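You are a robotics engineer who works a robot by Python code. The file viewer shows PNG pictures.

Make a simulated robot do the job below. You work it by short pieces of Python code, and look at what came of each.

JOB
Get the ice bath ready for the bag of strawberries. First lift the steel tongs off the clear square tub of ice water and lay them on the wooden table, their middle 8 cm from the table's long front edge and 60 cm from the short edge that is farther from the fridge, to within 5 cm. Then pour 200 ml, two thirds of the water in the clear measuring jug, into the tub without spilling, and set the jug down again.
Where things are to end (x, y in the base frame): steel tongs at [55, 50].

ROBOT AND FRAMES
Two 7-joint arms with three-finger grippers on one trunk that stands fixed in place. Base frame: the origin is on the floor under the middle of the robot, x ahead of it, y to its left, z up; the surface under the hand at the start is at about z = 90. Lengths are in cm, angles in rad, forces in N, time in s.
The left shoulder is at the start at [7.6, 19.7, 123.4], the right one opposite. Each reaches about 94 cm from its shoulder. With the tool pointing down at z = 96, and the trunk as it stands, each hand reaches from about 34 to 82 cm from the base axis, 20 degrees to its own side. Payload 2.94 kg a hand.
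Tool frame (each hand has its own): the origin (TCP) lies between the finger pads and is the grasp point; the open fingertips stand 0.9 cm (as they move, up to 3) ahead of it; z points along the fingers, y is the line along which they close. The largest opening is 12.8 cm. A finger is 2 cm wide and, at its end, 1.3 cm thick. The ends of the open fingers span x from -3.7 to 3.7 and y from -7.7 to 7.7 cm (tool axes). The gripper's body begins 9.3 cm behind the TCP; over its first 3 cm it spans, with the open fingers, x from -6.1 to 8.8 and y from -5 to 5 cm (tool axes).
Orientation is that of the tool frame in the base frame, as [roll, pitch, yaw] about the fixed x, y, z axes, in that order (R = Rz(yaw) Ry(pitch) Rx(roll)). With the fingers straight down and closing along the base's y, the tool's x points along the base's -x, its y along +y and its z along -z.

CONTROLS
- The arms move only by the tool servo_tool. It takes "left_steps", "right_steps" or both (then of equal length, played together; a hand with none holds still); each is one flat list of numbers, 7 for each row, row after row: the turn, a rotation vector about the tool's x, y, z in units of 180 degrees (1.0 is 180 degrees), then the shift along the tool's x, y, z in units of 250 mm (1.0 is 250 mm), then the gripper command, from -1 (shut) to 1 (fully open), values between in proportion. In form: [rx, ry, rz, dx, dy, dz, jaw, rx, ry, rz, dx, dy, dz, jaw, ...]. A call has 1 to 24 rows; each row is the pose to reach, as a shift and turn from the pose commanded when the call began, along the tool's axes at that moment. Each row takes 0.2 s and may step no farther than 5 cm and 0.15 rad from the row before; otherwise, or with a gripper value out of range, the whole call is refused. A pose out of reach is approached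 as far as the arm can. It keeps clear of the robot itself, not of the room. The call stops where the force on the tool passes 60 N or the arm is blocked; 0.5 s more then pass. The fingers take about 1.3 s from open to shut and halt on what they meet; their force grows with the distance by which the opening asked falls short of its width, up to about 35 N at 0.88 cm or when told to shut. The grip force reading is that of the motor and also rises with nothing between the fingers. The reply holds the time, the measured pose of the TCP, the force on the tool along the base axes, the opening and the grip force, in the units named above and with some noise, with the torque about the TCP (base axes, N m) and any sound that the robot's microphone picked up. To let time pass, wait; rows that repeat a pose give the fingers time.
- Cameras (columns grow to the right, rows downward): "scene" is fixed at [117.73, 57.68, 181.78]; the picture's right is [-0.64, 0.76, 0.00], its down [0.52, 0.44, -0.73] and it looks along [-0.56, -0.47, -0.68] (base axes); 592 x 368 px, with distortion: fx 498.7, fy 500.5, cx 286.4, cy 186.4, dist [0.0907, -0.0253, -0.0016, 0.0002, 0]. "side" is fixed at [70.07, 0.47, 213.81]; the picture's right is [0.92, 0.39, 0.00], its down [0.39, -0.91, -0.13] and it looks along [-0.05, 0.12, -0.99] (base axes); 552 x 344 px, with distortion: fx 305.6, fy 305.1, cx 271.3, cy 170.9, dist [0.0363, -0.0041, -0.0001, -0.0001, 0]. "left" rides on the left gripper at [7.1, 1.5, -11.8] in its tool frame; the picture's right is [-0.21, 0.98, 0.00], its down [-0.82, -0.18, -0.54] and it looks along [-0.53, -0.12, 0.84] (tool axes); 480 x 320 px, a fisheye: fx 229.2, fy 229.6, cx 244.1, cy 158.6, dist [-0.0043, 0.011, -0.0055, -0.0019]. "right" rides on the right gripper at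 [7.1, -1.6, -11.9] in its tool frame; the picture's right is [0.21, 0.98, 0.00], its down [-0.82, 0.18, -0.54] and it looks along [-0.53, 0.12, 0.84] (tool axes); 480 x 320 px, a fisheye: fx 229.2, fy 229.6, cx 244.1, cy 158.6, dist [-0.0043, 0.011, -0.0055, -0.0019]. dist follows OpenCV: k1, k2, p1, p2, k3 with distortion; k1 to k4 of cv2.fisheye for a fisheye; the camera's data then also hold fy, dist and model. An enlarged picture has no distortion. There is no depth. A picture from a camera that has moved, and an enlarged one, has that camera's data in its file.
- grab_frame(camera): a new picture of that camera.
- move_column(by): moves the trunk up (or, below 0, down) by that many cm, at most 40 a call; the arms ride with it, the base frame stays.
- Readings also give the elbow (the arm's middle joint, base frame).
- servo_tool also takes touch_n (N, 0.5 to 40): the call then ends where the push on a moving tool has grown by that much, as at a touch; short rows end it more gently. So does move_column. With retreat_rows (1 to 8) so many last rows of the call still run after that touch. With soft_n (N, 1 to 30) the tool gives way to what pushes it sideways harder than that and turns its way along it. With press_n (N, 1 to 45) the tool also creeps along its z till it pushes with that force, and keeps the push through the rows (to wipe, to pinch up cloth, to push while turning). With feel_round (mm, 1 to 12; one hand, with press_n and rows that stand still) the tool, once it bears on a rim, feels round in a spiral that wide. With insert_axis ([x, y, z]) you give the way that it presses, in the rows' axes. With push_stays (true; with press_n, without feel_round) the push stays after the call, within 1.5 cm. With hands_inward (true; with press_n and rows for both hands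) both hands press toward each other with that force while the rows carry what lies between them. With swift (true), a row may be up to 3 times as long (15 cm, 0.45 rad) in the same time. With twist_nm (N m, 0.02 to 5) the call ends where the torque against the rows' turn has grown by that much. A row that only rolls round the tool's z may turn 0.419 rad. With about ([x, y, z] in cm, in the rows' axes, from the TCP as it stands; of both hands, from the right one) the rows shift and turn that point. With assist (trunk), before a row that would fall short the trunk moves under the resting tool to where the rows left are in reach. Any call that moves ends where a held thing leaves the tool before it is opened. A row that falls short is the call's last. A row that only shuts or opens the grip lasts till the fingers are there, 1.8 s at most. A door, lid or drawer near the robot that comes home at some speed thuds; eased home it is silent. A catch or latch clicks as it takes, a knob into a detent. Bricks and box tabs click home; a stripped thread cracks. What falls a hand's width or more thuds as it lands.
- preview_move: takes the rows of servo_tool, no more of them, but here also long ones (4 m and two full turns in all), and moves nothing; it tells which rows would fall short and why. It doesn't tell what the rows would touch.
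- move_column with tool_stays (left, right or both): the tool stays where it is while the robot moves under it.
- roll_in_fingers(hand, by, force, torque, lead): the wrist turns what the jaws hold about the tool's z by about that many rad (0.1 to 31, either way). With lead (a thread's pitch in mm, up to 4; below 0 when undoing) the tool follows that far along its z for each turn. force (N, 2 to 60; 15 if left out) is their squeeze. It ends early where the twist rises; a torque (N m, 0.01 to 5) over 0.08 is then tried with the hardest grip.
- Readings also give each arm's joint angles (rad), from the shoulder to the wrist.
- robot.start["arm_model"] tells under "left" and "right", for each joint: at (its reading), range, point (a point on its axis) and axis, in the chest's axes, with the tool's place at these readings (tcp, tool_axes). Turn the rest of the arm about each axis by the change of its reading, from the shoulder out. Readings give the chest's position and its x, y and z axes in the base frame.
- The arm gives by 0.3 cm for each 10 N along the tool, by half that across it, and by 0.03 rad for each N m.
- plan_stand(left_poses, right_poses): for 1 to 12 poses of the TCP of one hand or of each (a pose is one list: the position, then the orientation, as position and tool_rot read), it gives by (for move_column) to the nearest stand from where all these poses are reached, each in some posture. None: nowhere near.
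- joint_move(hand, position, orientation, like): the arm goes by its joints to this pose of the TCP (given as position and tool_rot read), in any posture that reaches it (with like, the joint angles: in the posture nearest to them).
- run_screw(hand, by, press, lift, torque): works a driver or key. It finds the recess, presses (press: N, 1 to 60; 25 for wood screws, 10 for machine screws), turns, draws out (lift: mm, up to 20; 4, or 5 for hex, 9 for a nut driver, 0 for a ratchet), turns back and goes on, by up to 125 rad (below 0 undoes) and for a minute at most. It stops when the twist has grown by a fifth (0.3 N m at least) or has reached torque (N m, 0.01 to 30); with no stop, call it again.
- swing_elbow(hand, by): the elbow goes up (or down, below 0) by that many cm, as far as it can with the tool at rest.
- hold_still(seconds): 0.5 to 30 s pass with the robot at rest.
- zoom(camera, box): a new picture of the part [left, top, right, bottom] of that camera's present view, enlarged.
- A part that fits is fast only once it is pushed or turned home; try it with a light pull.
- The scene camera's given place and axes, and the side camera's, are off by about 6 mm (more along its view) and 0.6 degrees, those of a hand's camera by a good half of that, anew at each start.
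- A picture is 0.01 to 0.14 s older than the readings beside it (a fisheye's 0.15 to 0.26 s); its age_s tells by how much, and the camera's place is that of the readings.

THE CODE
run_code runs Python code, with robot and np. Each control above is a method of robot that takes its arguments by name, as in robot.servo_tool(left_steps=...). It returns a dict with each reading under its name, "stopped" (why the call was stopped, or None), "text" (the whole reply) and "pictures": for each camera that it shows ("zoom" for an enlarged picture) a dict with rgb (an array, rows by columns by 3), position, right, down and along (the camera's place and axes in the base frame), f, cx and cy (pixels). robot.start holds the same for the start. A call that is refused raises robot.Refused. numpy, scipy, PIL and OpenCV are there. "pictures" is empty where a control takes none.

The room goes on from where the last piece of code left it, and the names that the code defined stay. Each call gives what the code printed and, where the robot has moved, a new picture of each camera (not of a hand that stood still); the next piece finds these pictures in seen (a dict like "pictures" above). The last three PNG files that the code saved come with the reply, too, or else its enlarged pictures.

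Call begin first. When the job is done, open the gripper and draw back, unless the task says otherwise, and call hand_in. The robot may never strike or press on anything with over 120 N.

Request:
begin()

```text
The code runs in /workdir/runs/start0.
time_s: 0.0
left_position: [32.38, 25.65, 135.68]
left_tool_rot: [-3.14, -0.001, -3.141]
left_ft_force: [-1.5, 0.2, -0.2]
left_torque: [-0.03, 0.0, -0.03]
left_grip_width: 12.82
left_gripper_force: 0.0
left_joint angles: [0.661, 2.234, 0.538, 1.958, -0.639, 1.894, -2.288]
left_elbow: [10.65, 48.05, 146.29]
right_position: [48.71, 0.2, 135.64]
right_tool_rot: [3.139, 0.001, 3.139]
right_ft_force: [-0.2, 0.3, 0.0]
right_torque: [0.01, 0.01, 0.02]
right_grip_width: 12.79
right_gripper_force: 0.0
right_joint angles: [2.395, 0.874, -1.07, 1.513, -1.082, 2.011, -1.791]
right_elbow: [39.72, -28.31, 143.68]
trunk travel left (down, up): [-45.0, 9.7]
chest position: [4.38, 0.06, 124.2]
chest axes: [[0.9115, -0.0002, -0.4113], [0.0002, 1.0, 0.0], [0.4113, -0.0001, 0.9115]]
at 0 s; pictures: scene, right, left, side
```

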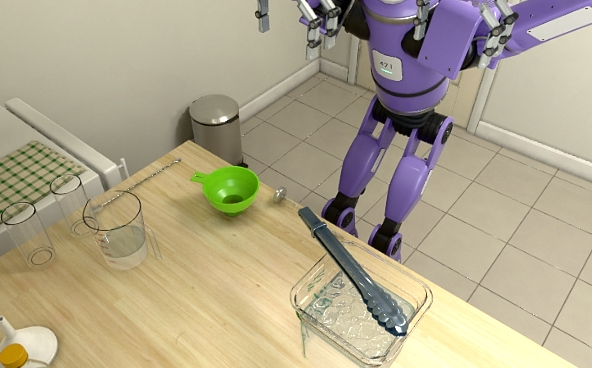

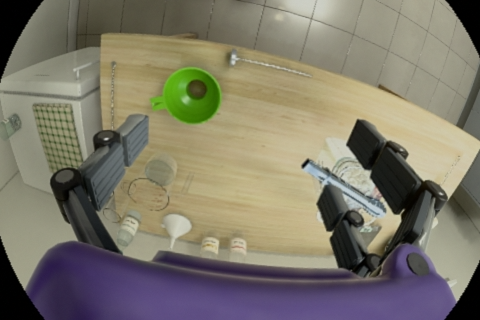

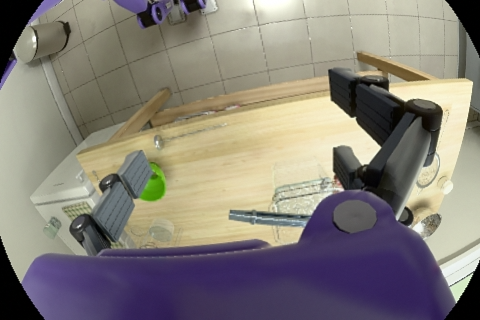

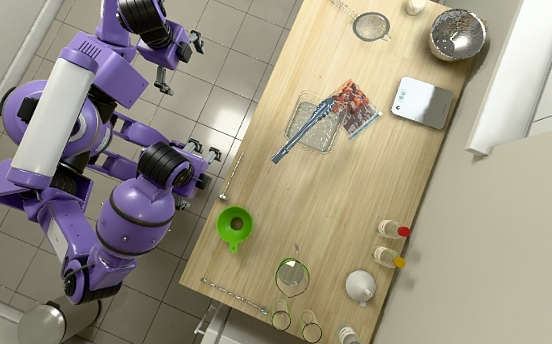

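```python
print(robot.start.keys())
for k,v in robot.start['pictures'].items():
    print(k,{a:b for a,b in v.items() if a!='rgb'})
print(robot.start['arm_model'])
r1=robot.zoom(camera='side',box=[255,65,395,175])
r2=robot.zoom(camera='scene',box=[270,190,450,368])
r3=robot.zoom(camera='scene',box=[40,160,190,290])
for r in (r1,r2,r3): print({a:b for a,b in r['pictures']['zoom'].items() if a!='rgb'}, r['pictures']['zoom']['rgb'].shape)
```

```text
dict_keys(['stopped', 'text', 'time_s', 'left_position', 'left_tool_rot', 'left_ft_force', 'left_torque', 'left_grip_width', 'left_gripper_force', 'left_joint angles', 'left_elbow', 'right_position', 'right_tool_rot', 'right_ft_force', 'right_torque', 'right_grip_width', 'right_gripper_force', 'right_joint angles', 'right_elbow', 'trunk travel left (down, up)', 'chest position', 'chest axes', 'pictures', 'arm_model'])
scene {'position': array([117.73,  57.68, 181.78]), 'right': array([-0.6442,  0.7649,  0.    ]), 'down': array([ 0.5194,  0.4375, -0.7341]), 'along': array([-0.5615, -0.4729, -0.6791]), 'f': 498.7, 'cx': 286.4, 'cy': 186.4, 'fy': 500.5, 'dist': array([ 0.0907, -0.0253, -0.0016,  0.0002,  0.    ]), 'model': 'radial', 'age_s': 0.105}
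right {'position': array([ 42.11,  -1.22, 147.34]), 'right': array([-0.2125,  0.9772,  0.0017]), 'down': array([0.822 , 0.1778, 0.5411]), 'along': array([ 0.5284,  0.1164, -0.841 ]), 'f': 229.2, 'cx': 244.1, 'cy': 158.6, 'fy': 229.6, 'dist': array([-0.0043,  0.011 , -0.0055, -0.0019]), 'model': 'fisheye', 'age_s': 0.209}
left {'position': array([ 25.24,  27.16, 147.36]), 'right': array([2.150e-01, 9.766e-01, 2.000e-04]), 'down': array([ 0.822 , -0.181 ,  0.5399]), 'along': array([ 0.5273, -0.1158, -0.8417]), 'f': 229.2, 'cx': 244.1, 'cy': 158.6, 'fy': 229.6, 'dist': array([-0.0043,  0.011 , -0.0055, -0.0019]), 'model': 'fisheye', 'age_s': 0.248}
side {'position': array([ 70.07,   0.47, 213.81]), 'right': array([0.9207, 0.3904, 0.    ]), 'down': array([ 0.3872, -0.9133, -0.1265]), 'along': array([-0.0494,  0.1165, -0.992 ]), 'f': 305.6, 'cx': 271.3, 'cy': 170.9, 'fy': 305.1, 'dist': array([ 0.0363, -0.0041, -0.0001, -0.0001,  0.    ]), 'model': 'radial', 'age_s': 0.058}
{'left': {'at': [0.66165, 2.23385, 0.53774, 1.95878, -0.63809, 1.89333, -2.28743], 'range': [[-1.15192, 2.96706], [-0.40143, 2.56563], [-2.56563, 2.56563], [0.03491, 2.51327], [-2.86234, 2.86234], [-2.00713, 2.00713], [-3.00197, 3.00197]], 'point': [[2.0, 12.56, 0.0], [3.33, 19.72, 0.44], [0.94, 28.57, 6.37], [-3.42, 47.84, 22.77], [1.11, 41.97, 31.17], [11.1, 25.63, 43.62], [13.37, 25.63, 38.61]], 'axis': [[0.0, -0.9553, -0.2955], [0.789, -0.1816, 0.587], [0.2182, -0.8103, -0.5439], [0.8974, 0.3856, -0.2144], [-0.4375, 0.7151, -0.5452], [0.6869, 0.657, 0.3106], [-0.4117, -0.0004, 0.9113]], 'slides': [False, False, False, False, False, False, False], 'tcp': [20.9, 25.64, 21.93], 'tool_axes': [[-0.9113, -0.0002, -0.4117], [-0.0004, 1.0, 0.0003], [0.4117, 0.0004, -0.9113]]}, 'right': {'at': [2.39477, 0.87441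, -1.07076, 1.51233, -1.08263, 2.00992, -1.79001], 'range': [[-1.15192, 2.96706], [-0.40143, 2.56563], [-2.56563, 2.56563], [0.03491, 2.51327], [-2.86234, 2.86234], [-2.00713, 2.00713], [-3.00197, 3.00197]], 'point': [[2.0, -12.56, 0.0], [3.47, -18.75, 3.57], [9.69, -22.43, 11.75], [24.14, -28.2, 32.18], [25.98, -19.93, 39.5], [26.1, 0.23, 50.25], [28.37, 0.24, 45.24]], 'axis': [[0.0, -0.9553, 0.2955], [0.7338, -0.2007, -0.649], [0.5703, -0.337, 0.7491], [-0.821, -0.2649, 0.5058], [0.0054, 0.8823, 0.4707], [-0.8893, 0.2194, -0.4011], [0.4115, 0.0018, -0.9114]], 'slides': [False, False, False, False, False, False, False], 'tcp': [35.9, 0.28, 28.56], 'tool_axes': [[-0.9114, 0.0019, -0.4115], [0.001, 1.0, 0.0025], [0.4115, 0.0018, -0.9114]]}}
{'position': array([ 70.07,   0.47, 213.81]), 'right': array([0.9207, 0.3904, 0.    ]), 'down': array([ 0.3872, -0.9133, -0.1265]), 'along': array([-0.0494,  0.1165, -0.992 ]), 'f': 965.6, 'cx': 107.3, 'cy': 333.6, 'age_s': 0.058} (347, 552, 3)
{'position': array([117.73,  57.68, 181.78]), 'right': array([-0.6442,  0.7649,  0.    ]), 'down': array([ 0.5194,  0.4375, -0.7341]), 'along': array([-0.5615, -0.4729, -0.6791]), 'f': 1059.5, 'cx': 141.2, 'cy': -7.7, 'age_s': 0.105} (373, 592, 3)
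{'position': array([117.73,  57.68, 181.78]), 'right': array([-0.6442,  0.7649,  0.    ]), 'down': array([ 0.5194,  0.4375, -0.7341]), 'along': array([-0.5615, -0.4729, -0.6791]), 'f': 1445.0, 'cx': 784.6, 'cy': 75.8, 'age_s': 0.105} (373, 592, 3)
at 0 s; pictures: 002_zoom.png, 003_zoom.png, 004_zoom.png
```

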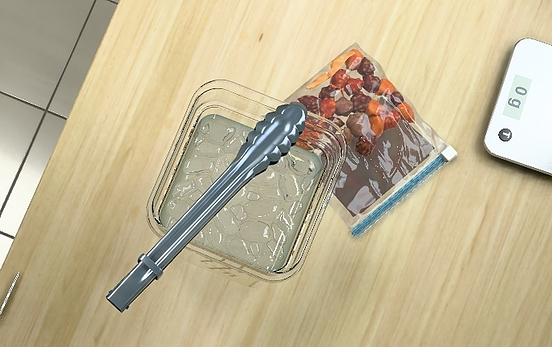

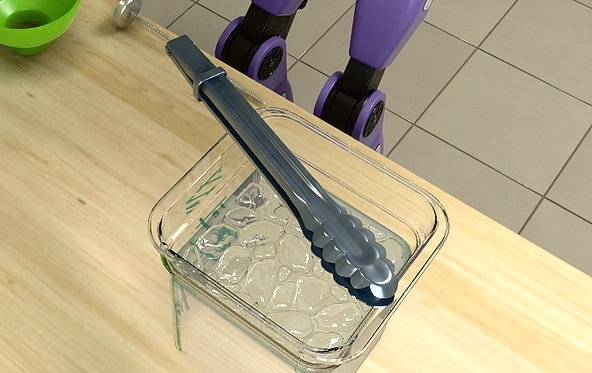

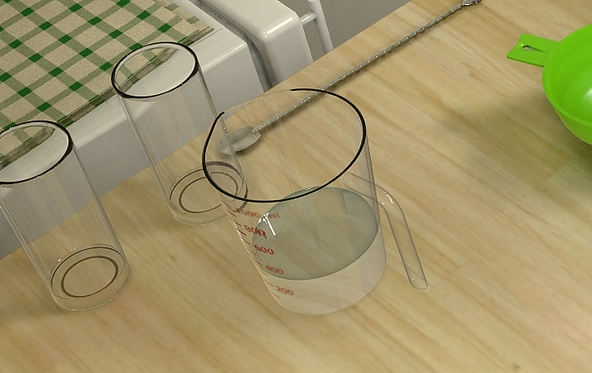

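```python
import cv2
from PIL import Image, ImageDraw
from scipy.spatial.transform import Rotation as Rot
from scipy.optimize import least_squares
np.set_printoptions(precision=2,suppress=True,linewidth=160)
def ray(c,u,v):
    fy=c.get('fy',c['f']); K=np.array([[c['f'],0,c['cx']],[0,fy,c['cy']],[0,0,1.]])
    p=np.array([[[u,v]]],float)
    if c.get('model')=='fisheye':
        x,y=cv2.fisheye.undistortPoints(p,K,np.array(c['dist'],float))[0,0]
    elif c.get('model')=='radial':
        x,y=cv2.undistortPoints(p,K,np.array(c['dist'],float))[0,0]
    else: x,y=(u-c['cx'])/c['f'],(v-c['cy'])/fy
    d=x*np.array(c['right'])+y*np.array(c['down'])+np.array(c['along'])
    return np.array(c['position'],float),d/np.linalg.norm(d)
def onz(c,u,v,z):
    o,d=ray(c,u,v); return o+d*(z-o[2])/d[2]
def proj(c,P):
    P=np.atleast_2d(np.array(P,float))-np.array(c['position'])
    Q=np.stack([P@c['right'],P@c['down'],P@c['along']],1)
    fy=c.get('fy',c['f']); K=np.array([[c['f'],0,c['cx']],[0,fy,c['cy']],[0,0,1.]])
    if c.get('model')=='fisheye':
        return cv2.fisheye.projectPoints(Q[:,None,:],np.zeros(3),np.zeros(3),K,np.array(c['dist'],float))[0][:,0]
    d=np.array(c['dist'],float) if c.get('model')=='radial' else np.zeros(5)
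    return cv2.projectPoints(Q,np.zeros(3),np.zeros(3),K,d)[0][:,0]
def tri(*obs):
    A=np.zeros((3,3));b=np.zeros(3);rs=[]
    for c,u,v in obs:
        o,d=ray(c,u,v);M=np.eye(3)-np.outer(d,d);A+=M;b+=M@o;rs.append((o,M))
    p=np.linalg.solve(A,b)
    return p,[round(float(np.linalg.norm(M@(p-o))),2) for o,M in rs]
def Z(cam,box): return robot.zoom(camera=cam,box=[int(x) for x in box])['pictures']['zoom']
def save(c,name,s=1):
    im=Image.fromarray(c['rgb'] if isinstance(c,dict) else c)
    if s!=1: im=im.resize((int(im.width*s),int(im.height*s)),Image.LANCZOS)
    im.save(name)
S0=robot.start['pictures']
zs_t=r1['pictures']['zoom'];zc_t=r2['pictures']['zoom'];zc_j=r3['pictures']['zoom']
zs_j=Z('side',[245,235,345,340])
zs_e=Z('side',[260,0,460,130])
zr_t=Z('right',[280,120,420,250])
print('tong hinge',tri((zs_t,116,303),(zc_t,176,41)))
print('tong tip',tri((zs_t,298,106),(zc_t,389,294)))
print('ring',tri((zs_t,151,266),(zc_t,209,77)))
print('corner',tri((S0['side'],179,283),(S0['scene'],189,140),(S0['right'],101,34)))
print('front edge',onz(S0['side'],303,0,90),onz(S0['scene'],583,368,90))
```

```text
tong hinge (array([ 64.23,  16.06, 112.96]), [0.54, 0.54])
tong tip (array([ 74.06,  44.06, 112.32]), [0.56, 0.56])
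ring (array([ 66.08,  21.17, 113.23]), [0.6, 0.6])
corner (array([ 47.82, -38.1 ,  92.73]), [0.84, 0.53, 0.81])
front edge [47.32 89.43 90.  ] [44.35 69.46 90.  ]
at 0 s; pictures: 005_zoom.png, 006_zoom.png, 007_zoom.png
```

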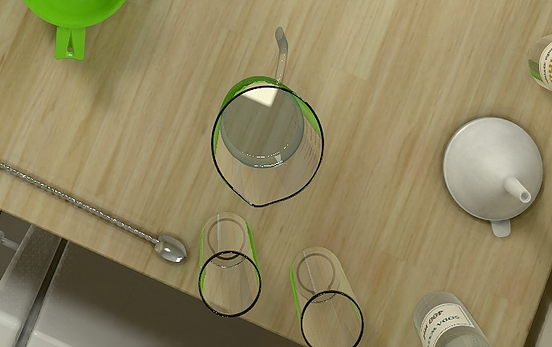

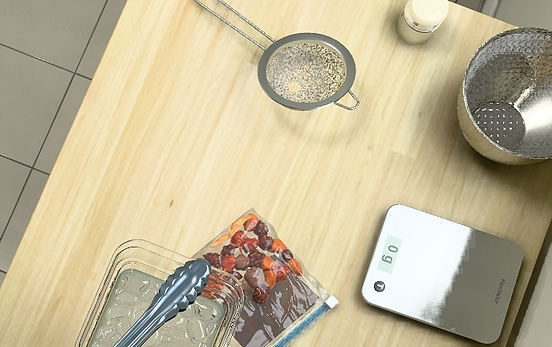

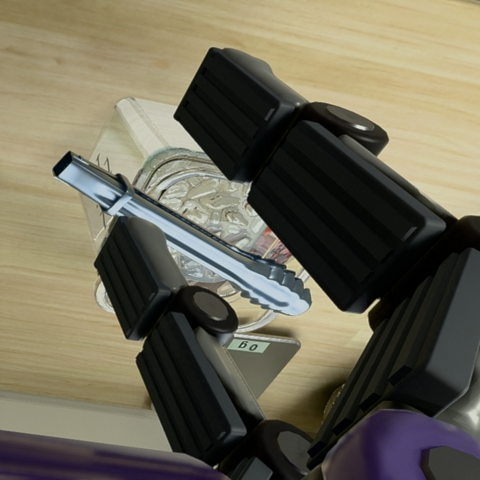

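```python
last=dict(robot.start)
def Rof(rpy): return Rot.from_euler('xyz',rpy).as_matrix()
def rpy(R): return Rot.from_matrix(R).as_euler('xyz')
cmd={h:[np.array(last[h+'_position'],float),Rof(last[h+'_tool_rot'])] for h in('left','right')}
jawc={'left':1.0,'right':1.0}
def sync(h,r=None):
    r=r or last
    cmd[h]=[np.array(r[h+'_position'],float),Rof(r[h+'_tool_rot'])]
def meas(h,r=None):
    r=r or last
    return np.array(r[h+'_position'],float),Rof(r[h+'_tool_rot'])
def rows_for(h,poses,jaws):
    p0,R0=cmd[h];out=[]
    for (p,R),j in zip(poses,jaws):
        out+=list(Rot.from_matrix(R0.T@R).as_rotvec()/np.pi)+list(R0.T@(p-p0)/25.)+[j]
    return [float(x) for x in out]
def show(h,r=None):
    r=r or last
    print('t',r['time_s'],h,'p',r[h+'_position'],'rot',r[h+'_tool_rot'],'F',r[h+'_ft_force'],'T',r[h+'_torque'],'w',r[h+'_grip_width'],'gf',r[h+'_gripper_force'],'stop',r['stopped'])
    for l in r['text'].split('\n'):
        if any(k in l.lower() for k in('sound','heard','short','micro','left the')): print('  !!',l)
def play(h,poses,jaws=None,quiet=False,**kw):
    global last
    if jaws is None: jaws=[jawc[h]]*len(poses)
    for i in range(0,len(poses),24):
        ps=poses[i:i+24];js=jaws[i:i+24]
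        r=robot.servo_tool(**{h+'_steps':rows_for(h,ps,js)},**kw);last=r
        jawc[h]=js[-1]
        if r['stopped']:
            sync(h);show(h);print(r['text']);return r
        cmd[h]=[np.array(ps[-1][0],float),ps[-1][1]]
        e=np.linalg.norm(meas(h)[0]-cmd[h][0])
        if e>1.5:
            print('OFF',e);show(h);print(r['text']);sync(h);return r
    if not quiet: show(h)
    return r
def path(p0,R0,p1,R1,v=2.5,w=0.08,ease=True,n=None):
    p1=np.array(p1,float);rv=Rot.from_matrix(R0.T@R1).as_rotvec()
    if n is None: n=max(1,int(np.ceil(max(np.linalg.norm(p1-p0)/v,np.linalg.norm(rv)/w)*(1.5 if ease else 1))))
    s=np.arange(1,n+1)/n
    if ease: s=s*s*(3-2*s)
    return [(p0+(p1-p0)*t,R0@Rot.from_rotvec(rv*t).as_matrix()) for t in s]
def goto(h,p=None,R=None,jaw=None,v=3.5,w=0.12,ease=True,**kw):
    p0,R0=cmd[h]
    ps=path(p0,R0,p0 if p is None else p,R0 if R is None else R,v,w,ease)
    return play(h,ps,[jawc[h] if jaw is None else jaw]*len(ps),**kw)
def grip(h,jaw,n=3,**kw): return play(h,[tuple(cmd[h])]*n,[jaw]*n,**kw)
def prev(h,poses):
    r=robot.preview_move(**{h+'_steps':rows_for(h,poses,[jawc[h]]*len(poses))});print(r['text']);return r
def Rz(a): return Rot.from_euler('z',a,degrees=True).as_matrix()
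def Ry(a): return Rot.from_euler('y',a,degrees=True).as_matrix()
def Rx(a): return Rot.from_euler('x',a,degrees=True).as_matrix()
RD=np.diag([-1.,1,-1])
for z in (109,111):
    print(z,[onz(zs_t,*p,z) for p in [(210,80),(347,140),(290,278),(148,217)]])
    print(z,[onz(zc_t,*p,z) for p in [(268,108),(447,222),(325,352),(150,235)]])
prev('left',[(np.array([58,32,135.]),RD)])
```

```text
109 [array([ 64.26,  43.97, 109.  ]), array([ 81.08,  43.46, 109.  ]), array([ 80.98,  26.33, 109.  ]), array([ 63.92,  26.57, 109.  ])]
109 [array([ 61.95,  25.7 , 109.  ]), array([ 62.61,  44.02, 109.  ]), array([ 78.77,  42.65, 109.  ]), array([ 79.26,  26.21, 109.  ])]
111 [array([ 64.37,  43.14, 111.  ]), array([ 80.87,  42.64, 111.  ]), array([ 80.77,  25.84, 111.  ]), array([ 64.03,  26.07, 111.  ])]
111 [array([ 63.49,  26.58, 111.  ]), array([ 64.13,  44.4 , 111.  ]), array([ 79.84,  43.07, 111.  ]), array([ 80.31,  27.08, 111.  ])]
every row is in reach
at 0 s; pictures: scene, side
```

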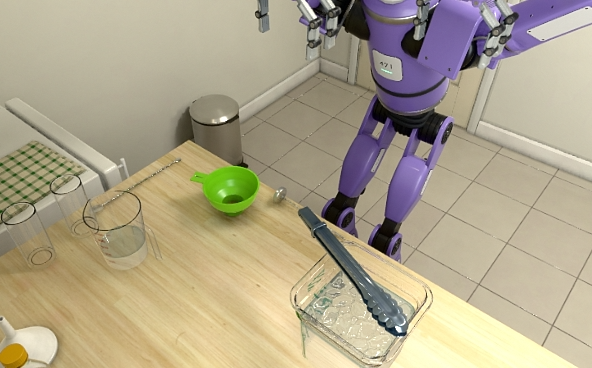

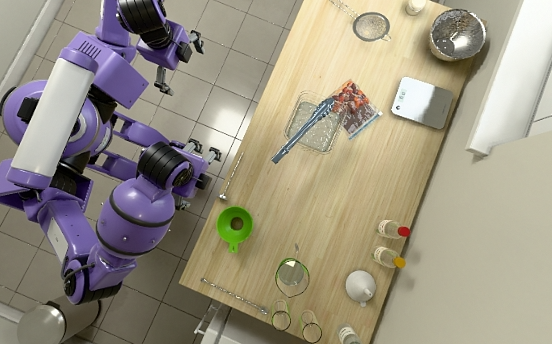

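```python
r=goto('left',[58,35,134],RD)
L1=r['pictures']['left'];print(r['text'])
save(L1,'L1.png',2)
```

```text
t 2.9 left p [58.06, 35.07, 133.9] rot [-3.14, -0.002, -3.141] F [0.3, -0.8, 0.5] T [0.0, 0.03, -0.02] w 12.82 gf 0.1 stop None
Traceback (most recent call last):
  File "code4", line 2, in <module>
    L1=r['pictures']['left'];print(r['text'])
       ~~~~~~~~~~~~~^^^^^^^^
KeyError: 'left'
at 3 s; pictures: scene, left, side
```

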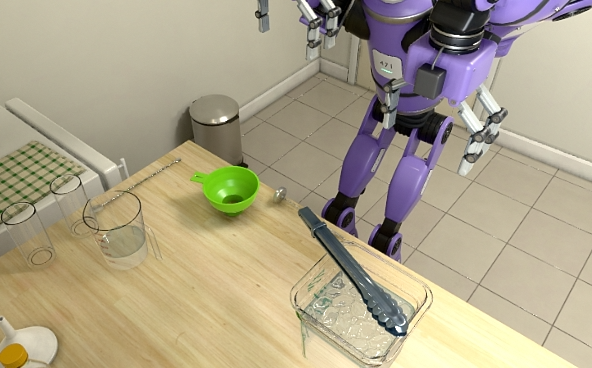

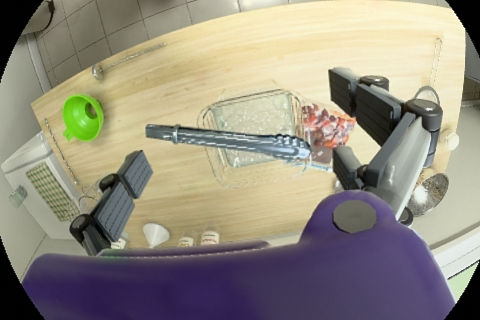

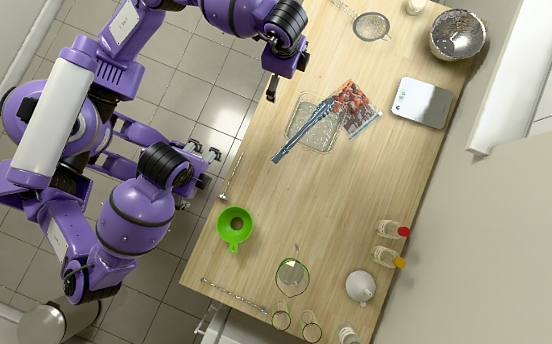

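```python
L1=seen['left']
zl1=Z('left',[135,70,335,200])
print({a:b for a,b in zl1.items() if a!='rgb'},zl1['rgb'].shape)
save(zl1,'zl1.png',2)
zc2=Z('scene',[285,195,365,275]);save(zc2,'zc2.png',1.5)
zc3=Z('scene',[345,270,425,350]);save(zc3,'zc3.png',1.5)
```

```text
{'position': array([ 51.02,  36.62, 145.67]), 'right': array([ 0.21,  0.98, -0.  ]), 'down': array([ 0.82, -0.18,  0.54]), 'along': array([ 0.53, -0.12, -0.84]), 'f': 485.0, 'cx': 264.8, 'cy': 299.3, 'age_s': 0.23} (480, 480, 3)
at 3 s; pictures: zl1.png, zc2.png, zc3.png
```

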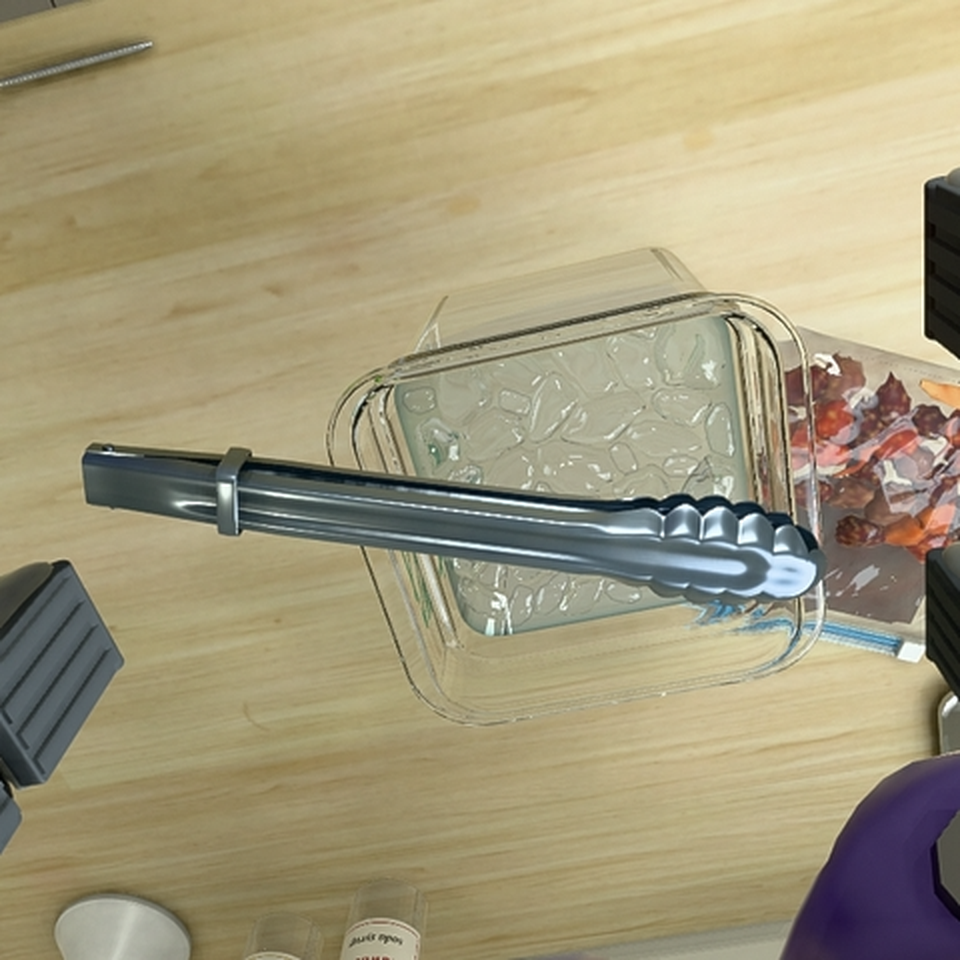

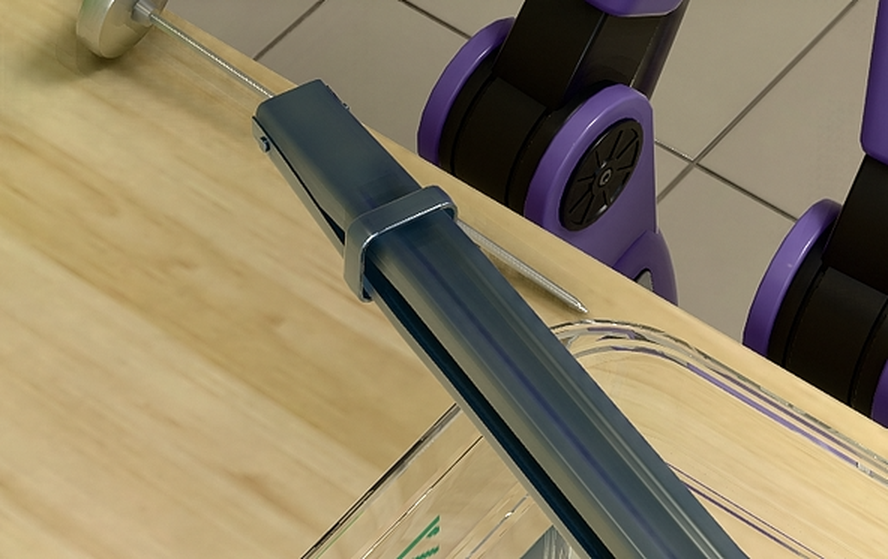

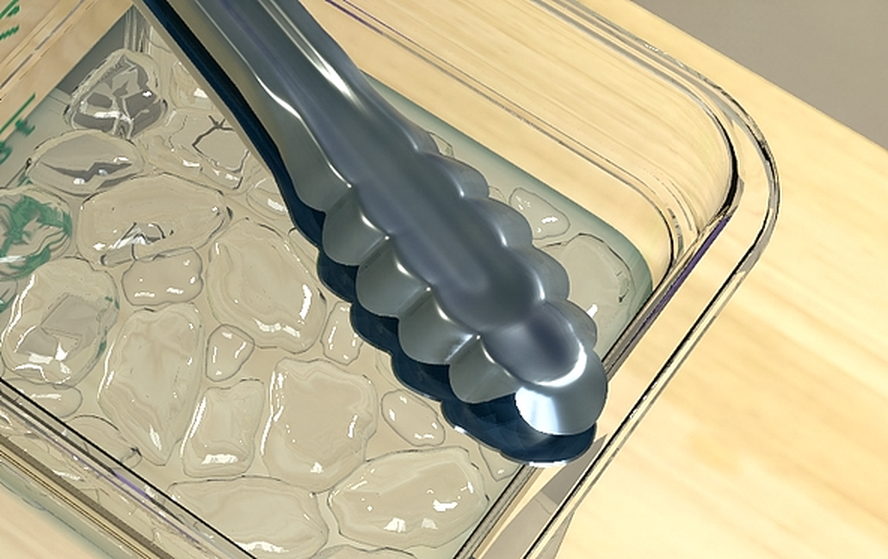

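```python
print(tri((zl1,87/2,503/2),(zc2,258/1.5,108/1.5)))
print(tri((zl1,83/2,452/2),(zc2,320/1.5,80/1.5)))
print(tri((zl1,825/2,572/2),(zc3,583/1.5,430/1.5)))
print(tri((zl1,87/2,503/2),(zs_t,122,311)))
print(tri((zl1,83/2,452/2),(zs_t,107,298)))
print(tri((zl1,825/2,572/2),(zs_t,301,104)))
print('thermo tip',tri((zl1,152/2,44/2),(zc2,587/1.5,311/1.5),(zs_t,19,272)))
print('slider',tri((zl1,910/2,653/2),(zs_t,449,153)))
r=grip('left',-0.66,n=6)
zl2=Z('left',[150,90,330,270]);save(zl2,'zl2.png',1.5)
zc4=Z('scene',[380,50,510,190]);save(zc4,'zc4.png',1.5)
zs4=Z('side',[235,20,335,120]);save(zs4,'zs4.png',1.5)
```

```text
(array([ 64.09,  15.87, 112.22]), [0.33, 0.33])
(array([ 62.11,  16.58, 112.18]), [0.42, 0.42])
(array([ 73.46,  44.25, 111.76]), [0.29, 0.29])
(array([ 65.09,  15.32, 110.36]), [0.39, 0.39])
(array([ 63.03,  16.05, 110.15]), [0.37, 0.37])
(array([ 74.64,  44.53, 110.33]), [0.25, 0.25])
thermo tip (array([49.94, 18.12, 92.8 ]), [0.41, 0.58, 0.84])
slider (array([96.02, 54.44, 90.24]), [0.31, 0.31])
t 5.0 left p [58.1, 34.95, 134.0] rot [-3.14, -0.001, -3.141] F [0.0, 0.0, -0.2] T [-0.02, -0.03, -0.03] w 2.13 gf 0.0 stop None
at 5 s; pictures: scene, left, side, zl2.png, zc4.png, zs4.png
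```

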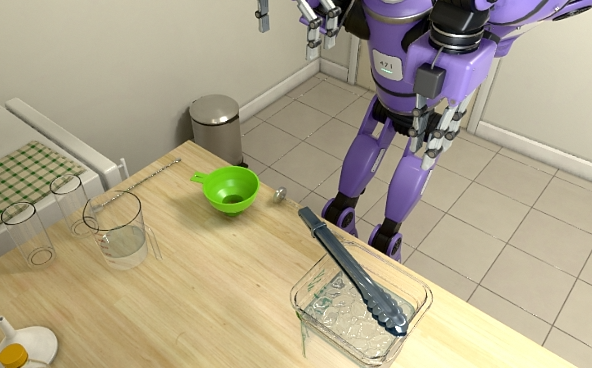

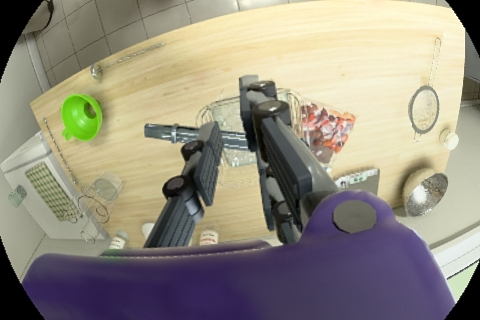

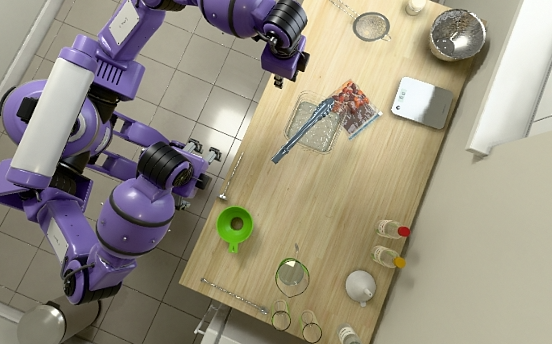

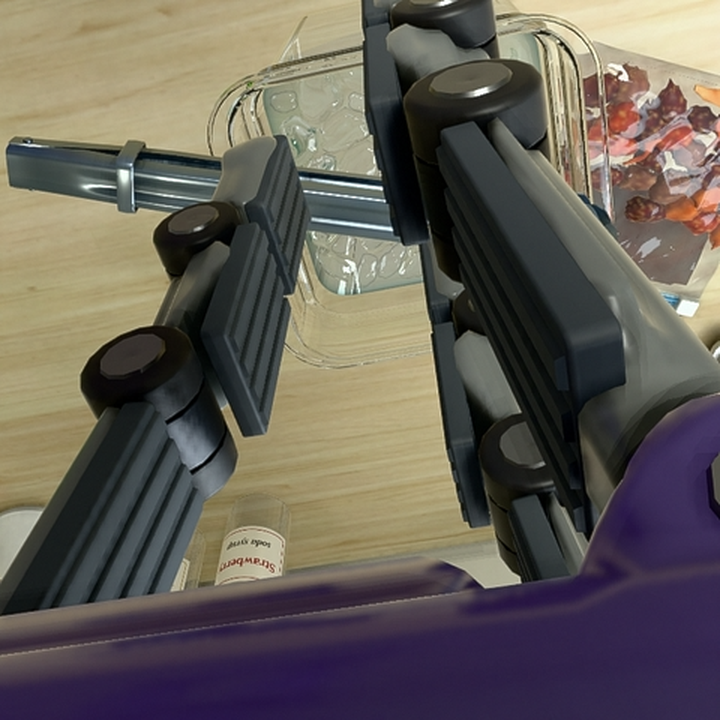

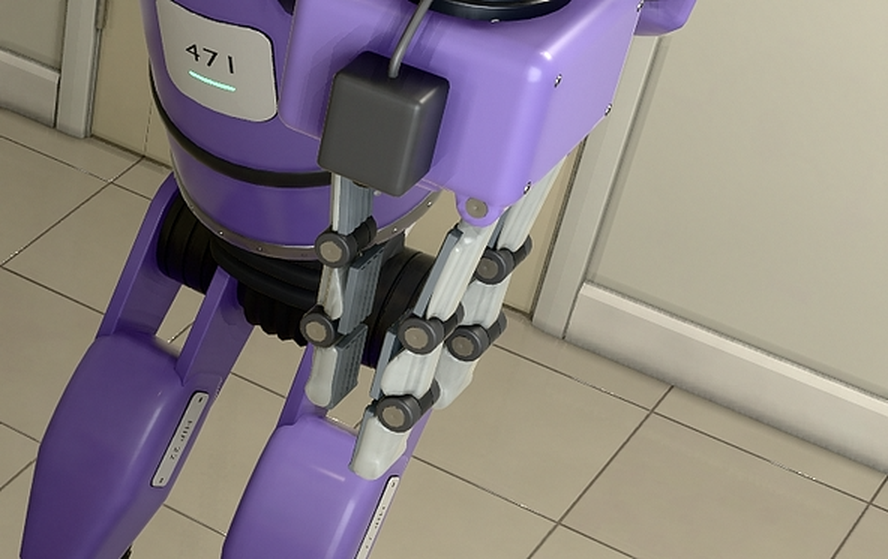

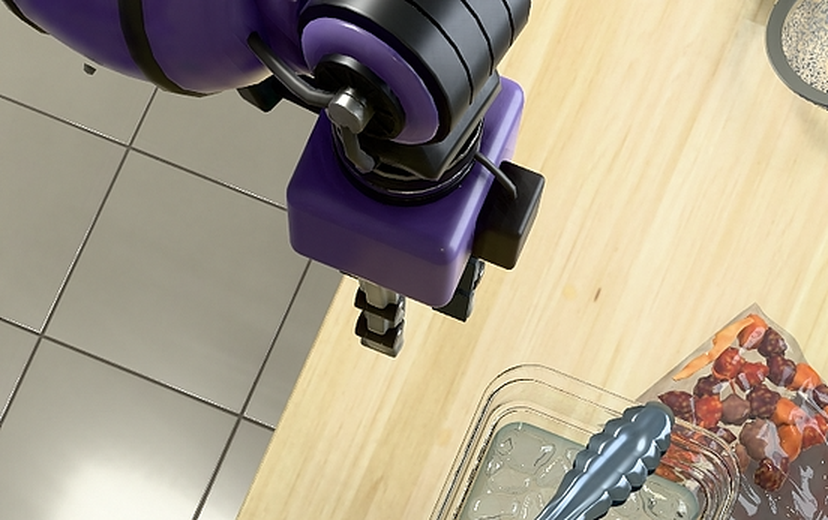

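```python
p,R=meas('left')
def intool(c,u,v,axis,val,p,R):
    o,d=ray(c,u,v);o=R.T@(o-p);d=R.T@d
    return o+d*(val-o[axis])/d[axis]
print(intool(zl2,285/1.5,136/1.5,0,1,p,R),intool(zl2,306/1.5,198/1.5,0,-1,p,R))
print(intool(zc4,328/1.5,407/1.5,1,-1.07,p,R),intool(zc4,357/1.5,385/1.5,1,-1.07,p,R))
print([R.T@(tri(a,b)[0]-p) for a,b in [((zl2,285/1.5,136/1.5),(zc4,357/1.5,385/1.5)),((zl2,306/1.5,198/1.5),(zc4,328/1.5,407/1.5))]])
for yaw in (70,-110):
    Rg=Rz(yaw)@RD
    print(yaw,Rg)
    prev('left',[(np.array([62,33,130.]),Rz(yaw/2)@RD),(np.array([69.5,32.5,125.]),Rg),(np.array([69.5,32.5,113.]),Rg),(np.array([55,52,122.]),Rg),(np.array([55,52,93.]),Rz(20)@Rg)])
```

```text
[ 1.   -1.77  3.38] [-1.   -1.95  4.43]
[-0.55 -1.07  1.01] [ 1.86 -1.07  1.39]
[array([ 1.84, -1.2 ,  1.36]), array([ 0.33, -1.4 ,  1.74])]
70 [[-0.34 -0.94  0.  ]
 [-0.94  0.34  0.  ]
 [ 0.    0.   -1.  ]]
left hand would fall short: row 2, 3, 4 (row 2: joint 2 at its end (1 is at the shoulder); short by 8.9 cm and 0.611 rad; another posture of the arm reaches the last pose; with assist the robot looks for a place from which the rows are in reach)
-110 [[ 0.34  0.94  0.  ]
 [ 0.94 -0.34  0.  ]
 [ 0.    0.   -1.  ]]
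left hand would fall short: row 1, 2, 3, 4, 5 (row 1: joint 6, 7 at its end (1 is at the shoulder); short by 4.9 cm and 0.785 rad; another posture of the arm reaches the last pose; with assist the robot looks for a place from which the rows are in reach)
at 5 s; pictures: scene, side
```

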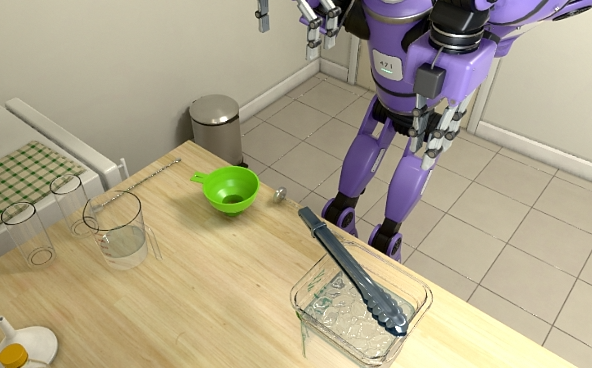

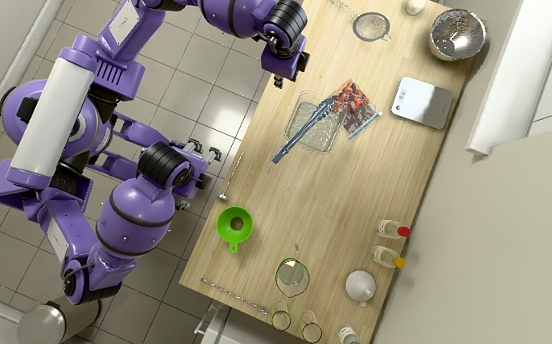

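```python
AM=robot.start['arm_model']
def chest(r=None):
    r=r or last
    return np.array(r['chest position'],float),np.array(r['chest axes'],float).T
def fk(h,q,ch=None,full=False):
    m=AM[h];R=np.eye(3);t=np.zeros(3);pts=[]
    for i in range(7):
        a=np.array(m['axis'][i]);a=a/np.linalg.norm(a);p=np.array(m['point'][i])
        pts.append(R@p+t)
        Ri=Rot.from_rotvec(a*(q[i]-m['at'][i])).as_matrix()
        t=t+R@(p-Ri@p);R=R@Ri
    P=R@np.array(m['tcp'])+t;Rt=R@np.array(m['tool_axes']).T
    cp,cR=ch or chest()
    if full: return cp+cR@P,cR@Rt,np.array([cp+cR@x for x in pts])
    return cp+cR@P,cR@Rt
for h in('left','right'):
    P,R,pts=fk(h,last[h+'_joint angles'],full=True);print(P,rpy(R),meas(h)[0],pts,last[h+'_elbow'],last[h+'_joint angles'])
print(chest())
def ik(h,p,R,q0,ch=None,wq=0.02,marg=0.05):
    rg=np.array(AM[h]['range']);lo=rg[:,0]+marg;hi=rg[:,1]-marg
    q0=np.clip(q0,lo+1e-4,hi-1e-4)
    def f(q):
        P,Q=fk(h,q,ch);return np.r_[P-p,30*Rot.from_matrix(R.T@Q).as_rotvec(),wq*(q-q0)]
    s=least_squares(f,q0,bounds=(lo,hi),max_nfev=60)
    return s.x,np.linalg.norm(s.fun[:6])
def ikall(h,p,R,n=15,ch=None,seed=0):
    rg=np.array(AM[h]['range']);rs=np.random.RandomState(seed);out=[]
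    for i in range(n):
        q,e=ik(h,np.array(p,float),R,rs.uniform(rg[:,0],rg[:,1]),ch)
        if e<0.2: out.append(q)
    return out
def marg(h,q):
    rg=np.array(AM[h]['range']);return np.minimum(q-rg[:,0],rg[:,1]-q).min()
import time;t0=time.time()
for yaw in(70,-110):
    for q in ikall('left',[69.5,32.5,113],Rz(yaw)@RD,12): print(yaw,q,round(marg('left',q),2),fk('left',q,full=True)[2][3])
print(time.time()-t0)
```

```text
[ 58.1   34.92 133.97] [ 3.14 -0.   -3.14] [ 58.1   34.95 134.  ] [[  6.14  12.49 123.61]
 [  5.62  19.76 123.94]
 [ 11.01  25.92 131.17]
 [ 26.17  38.52 147.63]
 [ 36.38  39.01 152.21]
 [ 58.15  34.9  157.77]
 [ 58.14  34.9  152.27]] [26.13, 38.61, 147.58] [-0.29, 2.552, 0.857, 1.011, -0.867, 1.819, -2.955]
[ 48.82   0.2  135.53] [-3.14 -0.    3.14] [ 48.71   0.2  135.64] [[  6.14 -12.63 123.61]
 [  8.95 -18.82 126.26]
 [ 17.99 -22.5  131.14]
 [ 39.59 -28.28 143.77]
 [ 44.28 -19.99 149.66]
 [ 48.81   0.21 159.34]
 [ 48.82   0.2  153.84]] [39.52, -27.77, 144.02] [2.391, 0.874, -1.072, 1.515, -1.084, 2.009, -1.791]
(array([  4.32,  -0.07, 124.43]), array([[ 0.91,  0.  ,  0.41],
       [ 0.  ,  1.  ,  0.  ],
       [-0.41,  0.  ,  0.91]]))
70 [ 1.75  1.12 -0.87  1.1  -1.7   1.88 -1.56] 0.13 [ 38.3   40.87 127.02]
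70 [ 2.19  1.2  -1.76  1.1  -1.18  1.53 -1.61] 0.47 [ 36.62  40.11 136.9 ]
70 [ 2.11  0.15  1.6   1.1   1.64  1.83 -2.73] 0.18 [ 44.72  11.15 128.49]
70 [ 2.03  0.16  1.44  1.1  -1.36 -1.92  0.43] 0.09 [ 45.    11.96 126.03]
70 [ 1.99  0.16  1.37  1.1  -1.3  -1.96  0.44] 0.05 [ 45.09  12.47 124.92]
70 [ 1.68  1.07 -0.69  1.09 -1.83  1.96 -1.58] 0.05 [ 38.87  40.17 124.88]
70 [ 1.68  1.06 -0.69  1.09  1.31 -1.96  1.56] 0.05 [ 38.88  40.16 124.88]
-110 [ 1.83  1.16 -1.04  1.1  -1.59  1.8   1.59] 0.2 [ 37.81  41.23 129.11]
-110 [ 1.98  1.2  -1.34  1.1  -1.41  1.68  1.58] 0.32 [ 37.17  41.22 132.51]
-110 [1.99 0.16 1.37 1.1  1.84 1.96 0.44] 0.05 [ 45.09  12.44 124.92]
-110 [ 1.84  1.16 -1.06  1.1   1.57 -1.8  -1.56] 0.21 [ 37.78  41.24 129.29]
-110 [ 1.99  0.16  1.37  1.1  -1.3  -1.96 -2.7 ] 0.05 [ 45.09  12.45 124.92]
-110 [ 1.8   1.14 -0.97  1.1   1.51 -1.84 -1.56] 0.17 [ 38.02  41.1  128.2 ]
-110 [2.53 0.39 2.52 1.09 0.77 1.32 0.61] 0.05 [ 41.19  15.23 143.1 ]
1.7811100482940674
at 5 s; pictures: none, as the robot has not moved
```

```python
Rg=Rz(70)@RD
qg=np.array([2.19,1.2,-1.76,1.1,-1.18,1.53,-1.61])
q1,e=ik('left',np.array([58,38,132.]),Rg,qg);print(q1,e)
q0=np.array(last['left_joint angles'])
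for s in np.linspace(0,1,9):
    P,R,pts=fk('left',q0+(q1-q0)*s,full=True);print(P,R[:,2],pts[3])
q=q1
for p,R in [([69,32.5,125],Rg),([69,32.5,113],Rg),([55,52,122],Rz(90)@RD),([55,52,93],Rz(90)@RD)]:
    q,e=ik('left',np.array(p,float),R,q);print(q,e,marg('left',q))
```

```text
[ 2.52  1.46 -1.68  1.25 -1.2   1.93 -1.59] 8.262391212892757e-06
[ 58.1   34.92 133.97] [-0.  0. -1.] [ 26.17  38.52 147.63]
[ 52.46  45.39 139.34] [ 0.11  0.02 -0.99] [ 19.22  42.71 148.89]
[ 46.88  53.71 139.28] [ 0.17 -0.03 -0.98] [ 13.94  46.94 146.8 ]
[ 43.99  58.47 135.04] [ 0.19 -0.13 -0.97] [ 11.58  50.52 142.62]
[ 44.81  59.   129.42] [ 0.17 -0.24 -0.96] [ 12.54  52.81 138.13]
[ 48.43  55.64 125.24] [ 0.1  -0.31 -0.94] [ 16.21  53.38 135.09]
[ 52.91  49.77 124.19] [ 0.03 -0.3  -0.95] [ 21.16  52.1  134.76]
[ 56.44  43.3  126.58] [-0.02 -0.19 -0.98] [ 25.55  49.22 137.56]
[ 58.  38. 132.] [ 0. -0. -1.] [ 27.64  45.26 142.98]
[ 2.34  1.15 -1.69  0.91 -1.2   1.78 -1.67] 1.9761489997293394e-05 0.22971999482985006
[ 2.18  1.22 -1.72  1.13 -1.21  1.54 -1.59] 1.2227438213957271e-05 0.4629247141831403
[ 2.31  1.7  -1.69  1.27 -1.3   1.78 -1.52] 1.1067229826304752e-05 0.22518042064568755
[ 1.83  1.63 -1.87  1.42 -1.24  1.09 -1.49] 1.5880477139491563e-05 0.6973919558954871
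at 5 s; pictures: none, as the robot has not moved
```

```python
def jmove(h,p,R,like=None):
    global last
    kw={} if like is None else {'like':[float(x) for x in like]}
    r=robot.joint_move(hand=h,position=[float(x) for x in p],orientation=[float(x) for x in rpy(R)],**kw);last=r
    if r['stopped']: sync(h);print(r['text'])
    else: cmd[h]=[np.array(p,float),R]
    show(h);print(r[h+'_joint angles'],r['chest position']);return r
r=jmove('left',[58,38,132.],Rg,q1)
def G(c): return robot.grab_frame(camera=c)['pictures'][c]
r=goto('left',[66,25,128],Rg,jaw=0.2)
print(r['left_joint angles'])
L2=G('left');zl3=Z('left',[130,40,350,260]);save(zl3,'zl3.png',2)
```

```text
t 11.6 left p [58.09, 38.03, 131.99] rot [-3.139, 0.0, -1.923] F [0.5, -0.4, 0.2] T [0.02, 0.02, 0.02] w 2.13 gf 0.0 stop None
[2.588, 1.456, -1.789, 1.25, -1.162, 1.897, -1.607] [4.36, -0.06, 124.38]
t 13.5 left p [65.96, 25.0, 128.04] rot [3.14, -0.001, -1.921] F [0.0, 0.6, -0.5] T [0.03, -0.03, 0.03] w 7.71 gf 0.0 stop None
[2.482, 1.145, -1.775, 1.107, -1.093, 1.765, -1.475]
at 13 s; pictures: scene, left, side, zl3.png
```

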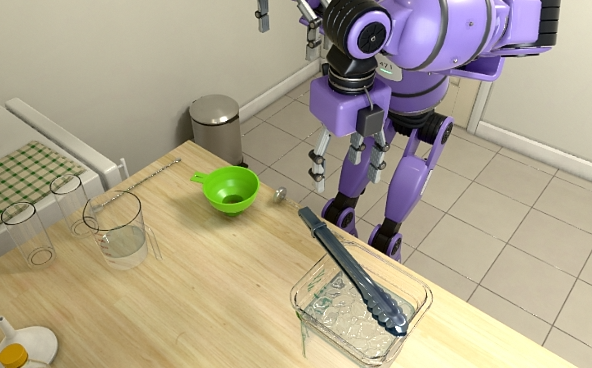

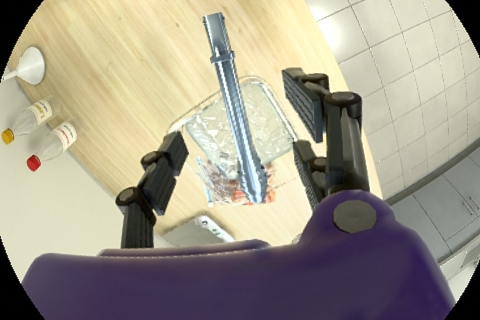

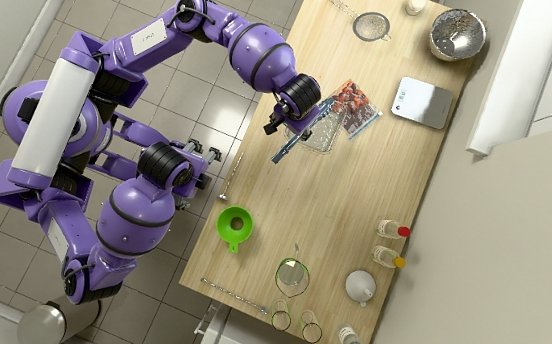

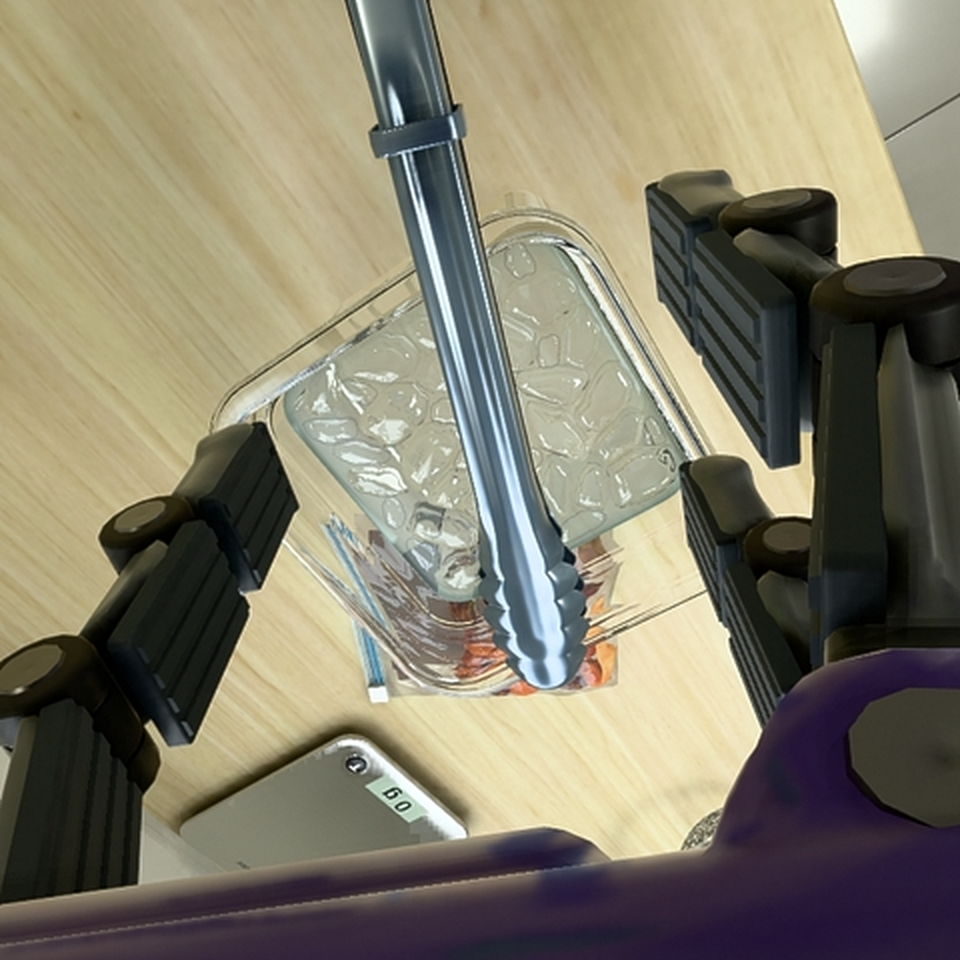

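```python
zl3b=Z('left',[170,0,270,100]);save(zl3b,'zl3b.png',2)
print('tip',tri((zl1,825/2,572/2),(zl3,548/2,688/2)))
print('ring mid top',tri((zl1,228/2,500/2),(zl3,420/2,135/2)))
print('slider',tri((zl1,910/2,653/2),(zl3,378/2,694/2)))
print(tri((zl1,87/2,503/2),(L2,202.5,16.5)),tri((zl1,83/2,452/2),(L2,221,12.5)))
for z in(109.5,110.5):
    print([onz(zl1,u/2,v/2,z) for u,v in[(560,318),(815,480),(640,692),(372,580)]])
    print([onz(zl3,u/2,v/2,z) for u,v in[(330,320),(660,365),(660,615),(310,590)]])
```

```text
tip (array([ 75.51,  44.62, 109.34]), [0.31, 0.31])
ring mid top (array([ 66.23,  20.7 , 109.96]), [0.23, 0.23])
slider (array([96.46, 54.34, 89.89]), [0.26, 0.26])
(array([ 65.38,  14.59, 109.28]), [0.24, 0.24]) (array([ 63.19,  15.52, 109.32]), [0.24, 0.24])
[array([ 61.73,  35.39, 109.5 ]), array([ 70.5,  44.3, 109.5]), array([ 79.87,  35.58, 109.5 ]), array([ 71.23,  25.09, 109.5 ])]
[array([ 73.02,  24.18, 109.5 ]), array([ 63.41,  32.43, 109.5 ]), array([ 68.97,  43.53, 109.5 ]), array([ 81.79,  33.6 , 109.5 ])]
[array([ 61.43,  35.43, 110.5 ]), array([ 69.96,  44.09, 110.5 ]), array([ 79.07,  35.61, 110.5 ]), array([ 70.67,  25.41, 110.5 ])]
[array([ 72.66,  24.  , 110.5 ]), array([ 63.37,  31.98, 110.5 ]), array([ 68.75,  42.72, 110.5 ]), array([ 81.14,  33.11, 110.5 ])]
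at 13 s; pictures: zl3b.png
```

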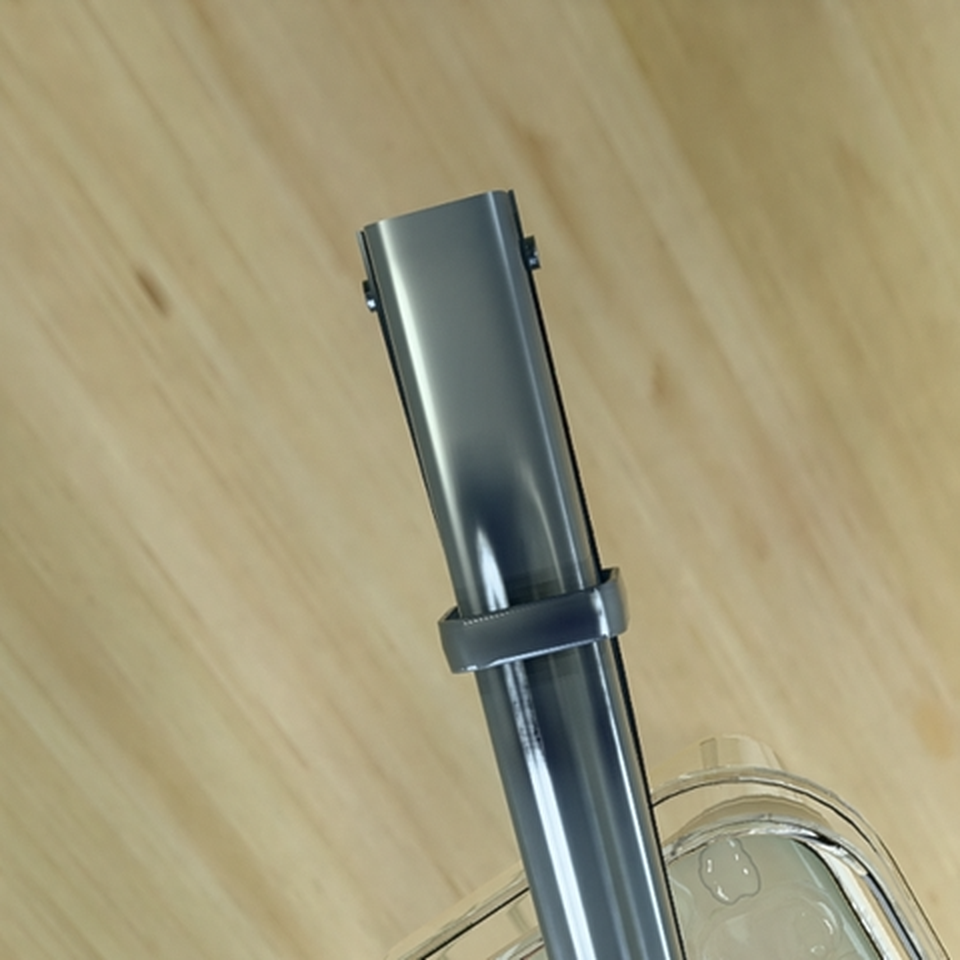

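```python
def ZP(cam,P,half,c=None):
    c=c or G(cam)
    u,v=proj(c,P)[0];H,W=c['rgb'].shape[:2]
    if not(0<u<W and 0<v<H): return None
    l=int(np.clip(u-half,0,W-2*half));t=int(np.clip(v-half,0,H-2*half))
    return Z(cam,[l,t,l+2*half,t+2*half])
def crop(c,P,half,S=240):
    u,v=proj(c,P)[0]
    s=S/(2*half)
    M=np.array([[s,0,S/2-s*u],[0,s,S/2-s*v]])
    im=cv2.warpAffine(c['rgb'],M,(S,S),flags=cv2.INTER_CUBIC)
    d=dict(c);d['rgb']=im;d['f']=c['f']*s;d['fy']=c.get('fy',c['f'])*s;d['cx']=s*c['cx']+M[0,2];d['cy']=s*c['cy']+M[1,2]
    return d
def montage(grid,name,S=240):
    H=len(grid);W=max(len(g) for g in grid)
    im=np.zeros((H*S,W*S,3),np.uint8)
    for i,g in enumerate(grid):
        for j,c in enumerate(g):
            if c is not None:
                im[i*S:(i+1)*S,j*S:(j+1)*S]=c['rgb'];im[i*S,j*S:(j+1)*S]=0;im[i*S:(i+1)*S,j*S]=0
    Image.fromarray(im).save(name)
def mobs(grid,x,y,S=240):
    return grid[int(y//S)][int(x//S)],x%S,y%S
cur={c:G(c) for c in('scene','side','left','right')}
feats={'corner':[47,-38.5,90],'thermotip':[49.5,18,91],'funneltab':[62.5,-22,98],'spoonend':[52,-35,91],'hinge':[64,15.5,110.5]}
grid=[]
for cam in('scene','side','left','right'):
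    g=[]
    for k,P in feats.items():
        z=ZP(cam,P,25,cur[cam])
        if z is None: g.append(None);continue
        d=np.linalg.norm(np.array(P)-z['position'])
        g.append(crop(z,P,z['f']*4/d))
    grid.append(g)
grid1=grid;montage(grid,'m1.png')
```

```text
at 13 s; pictures: m1.png
```

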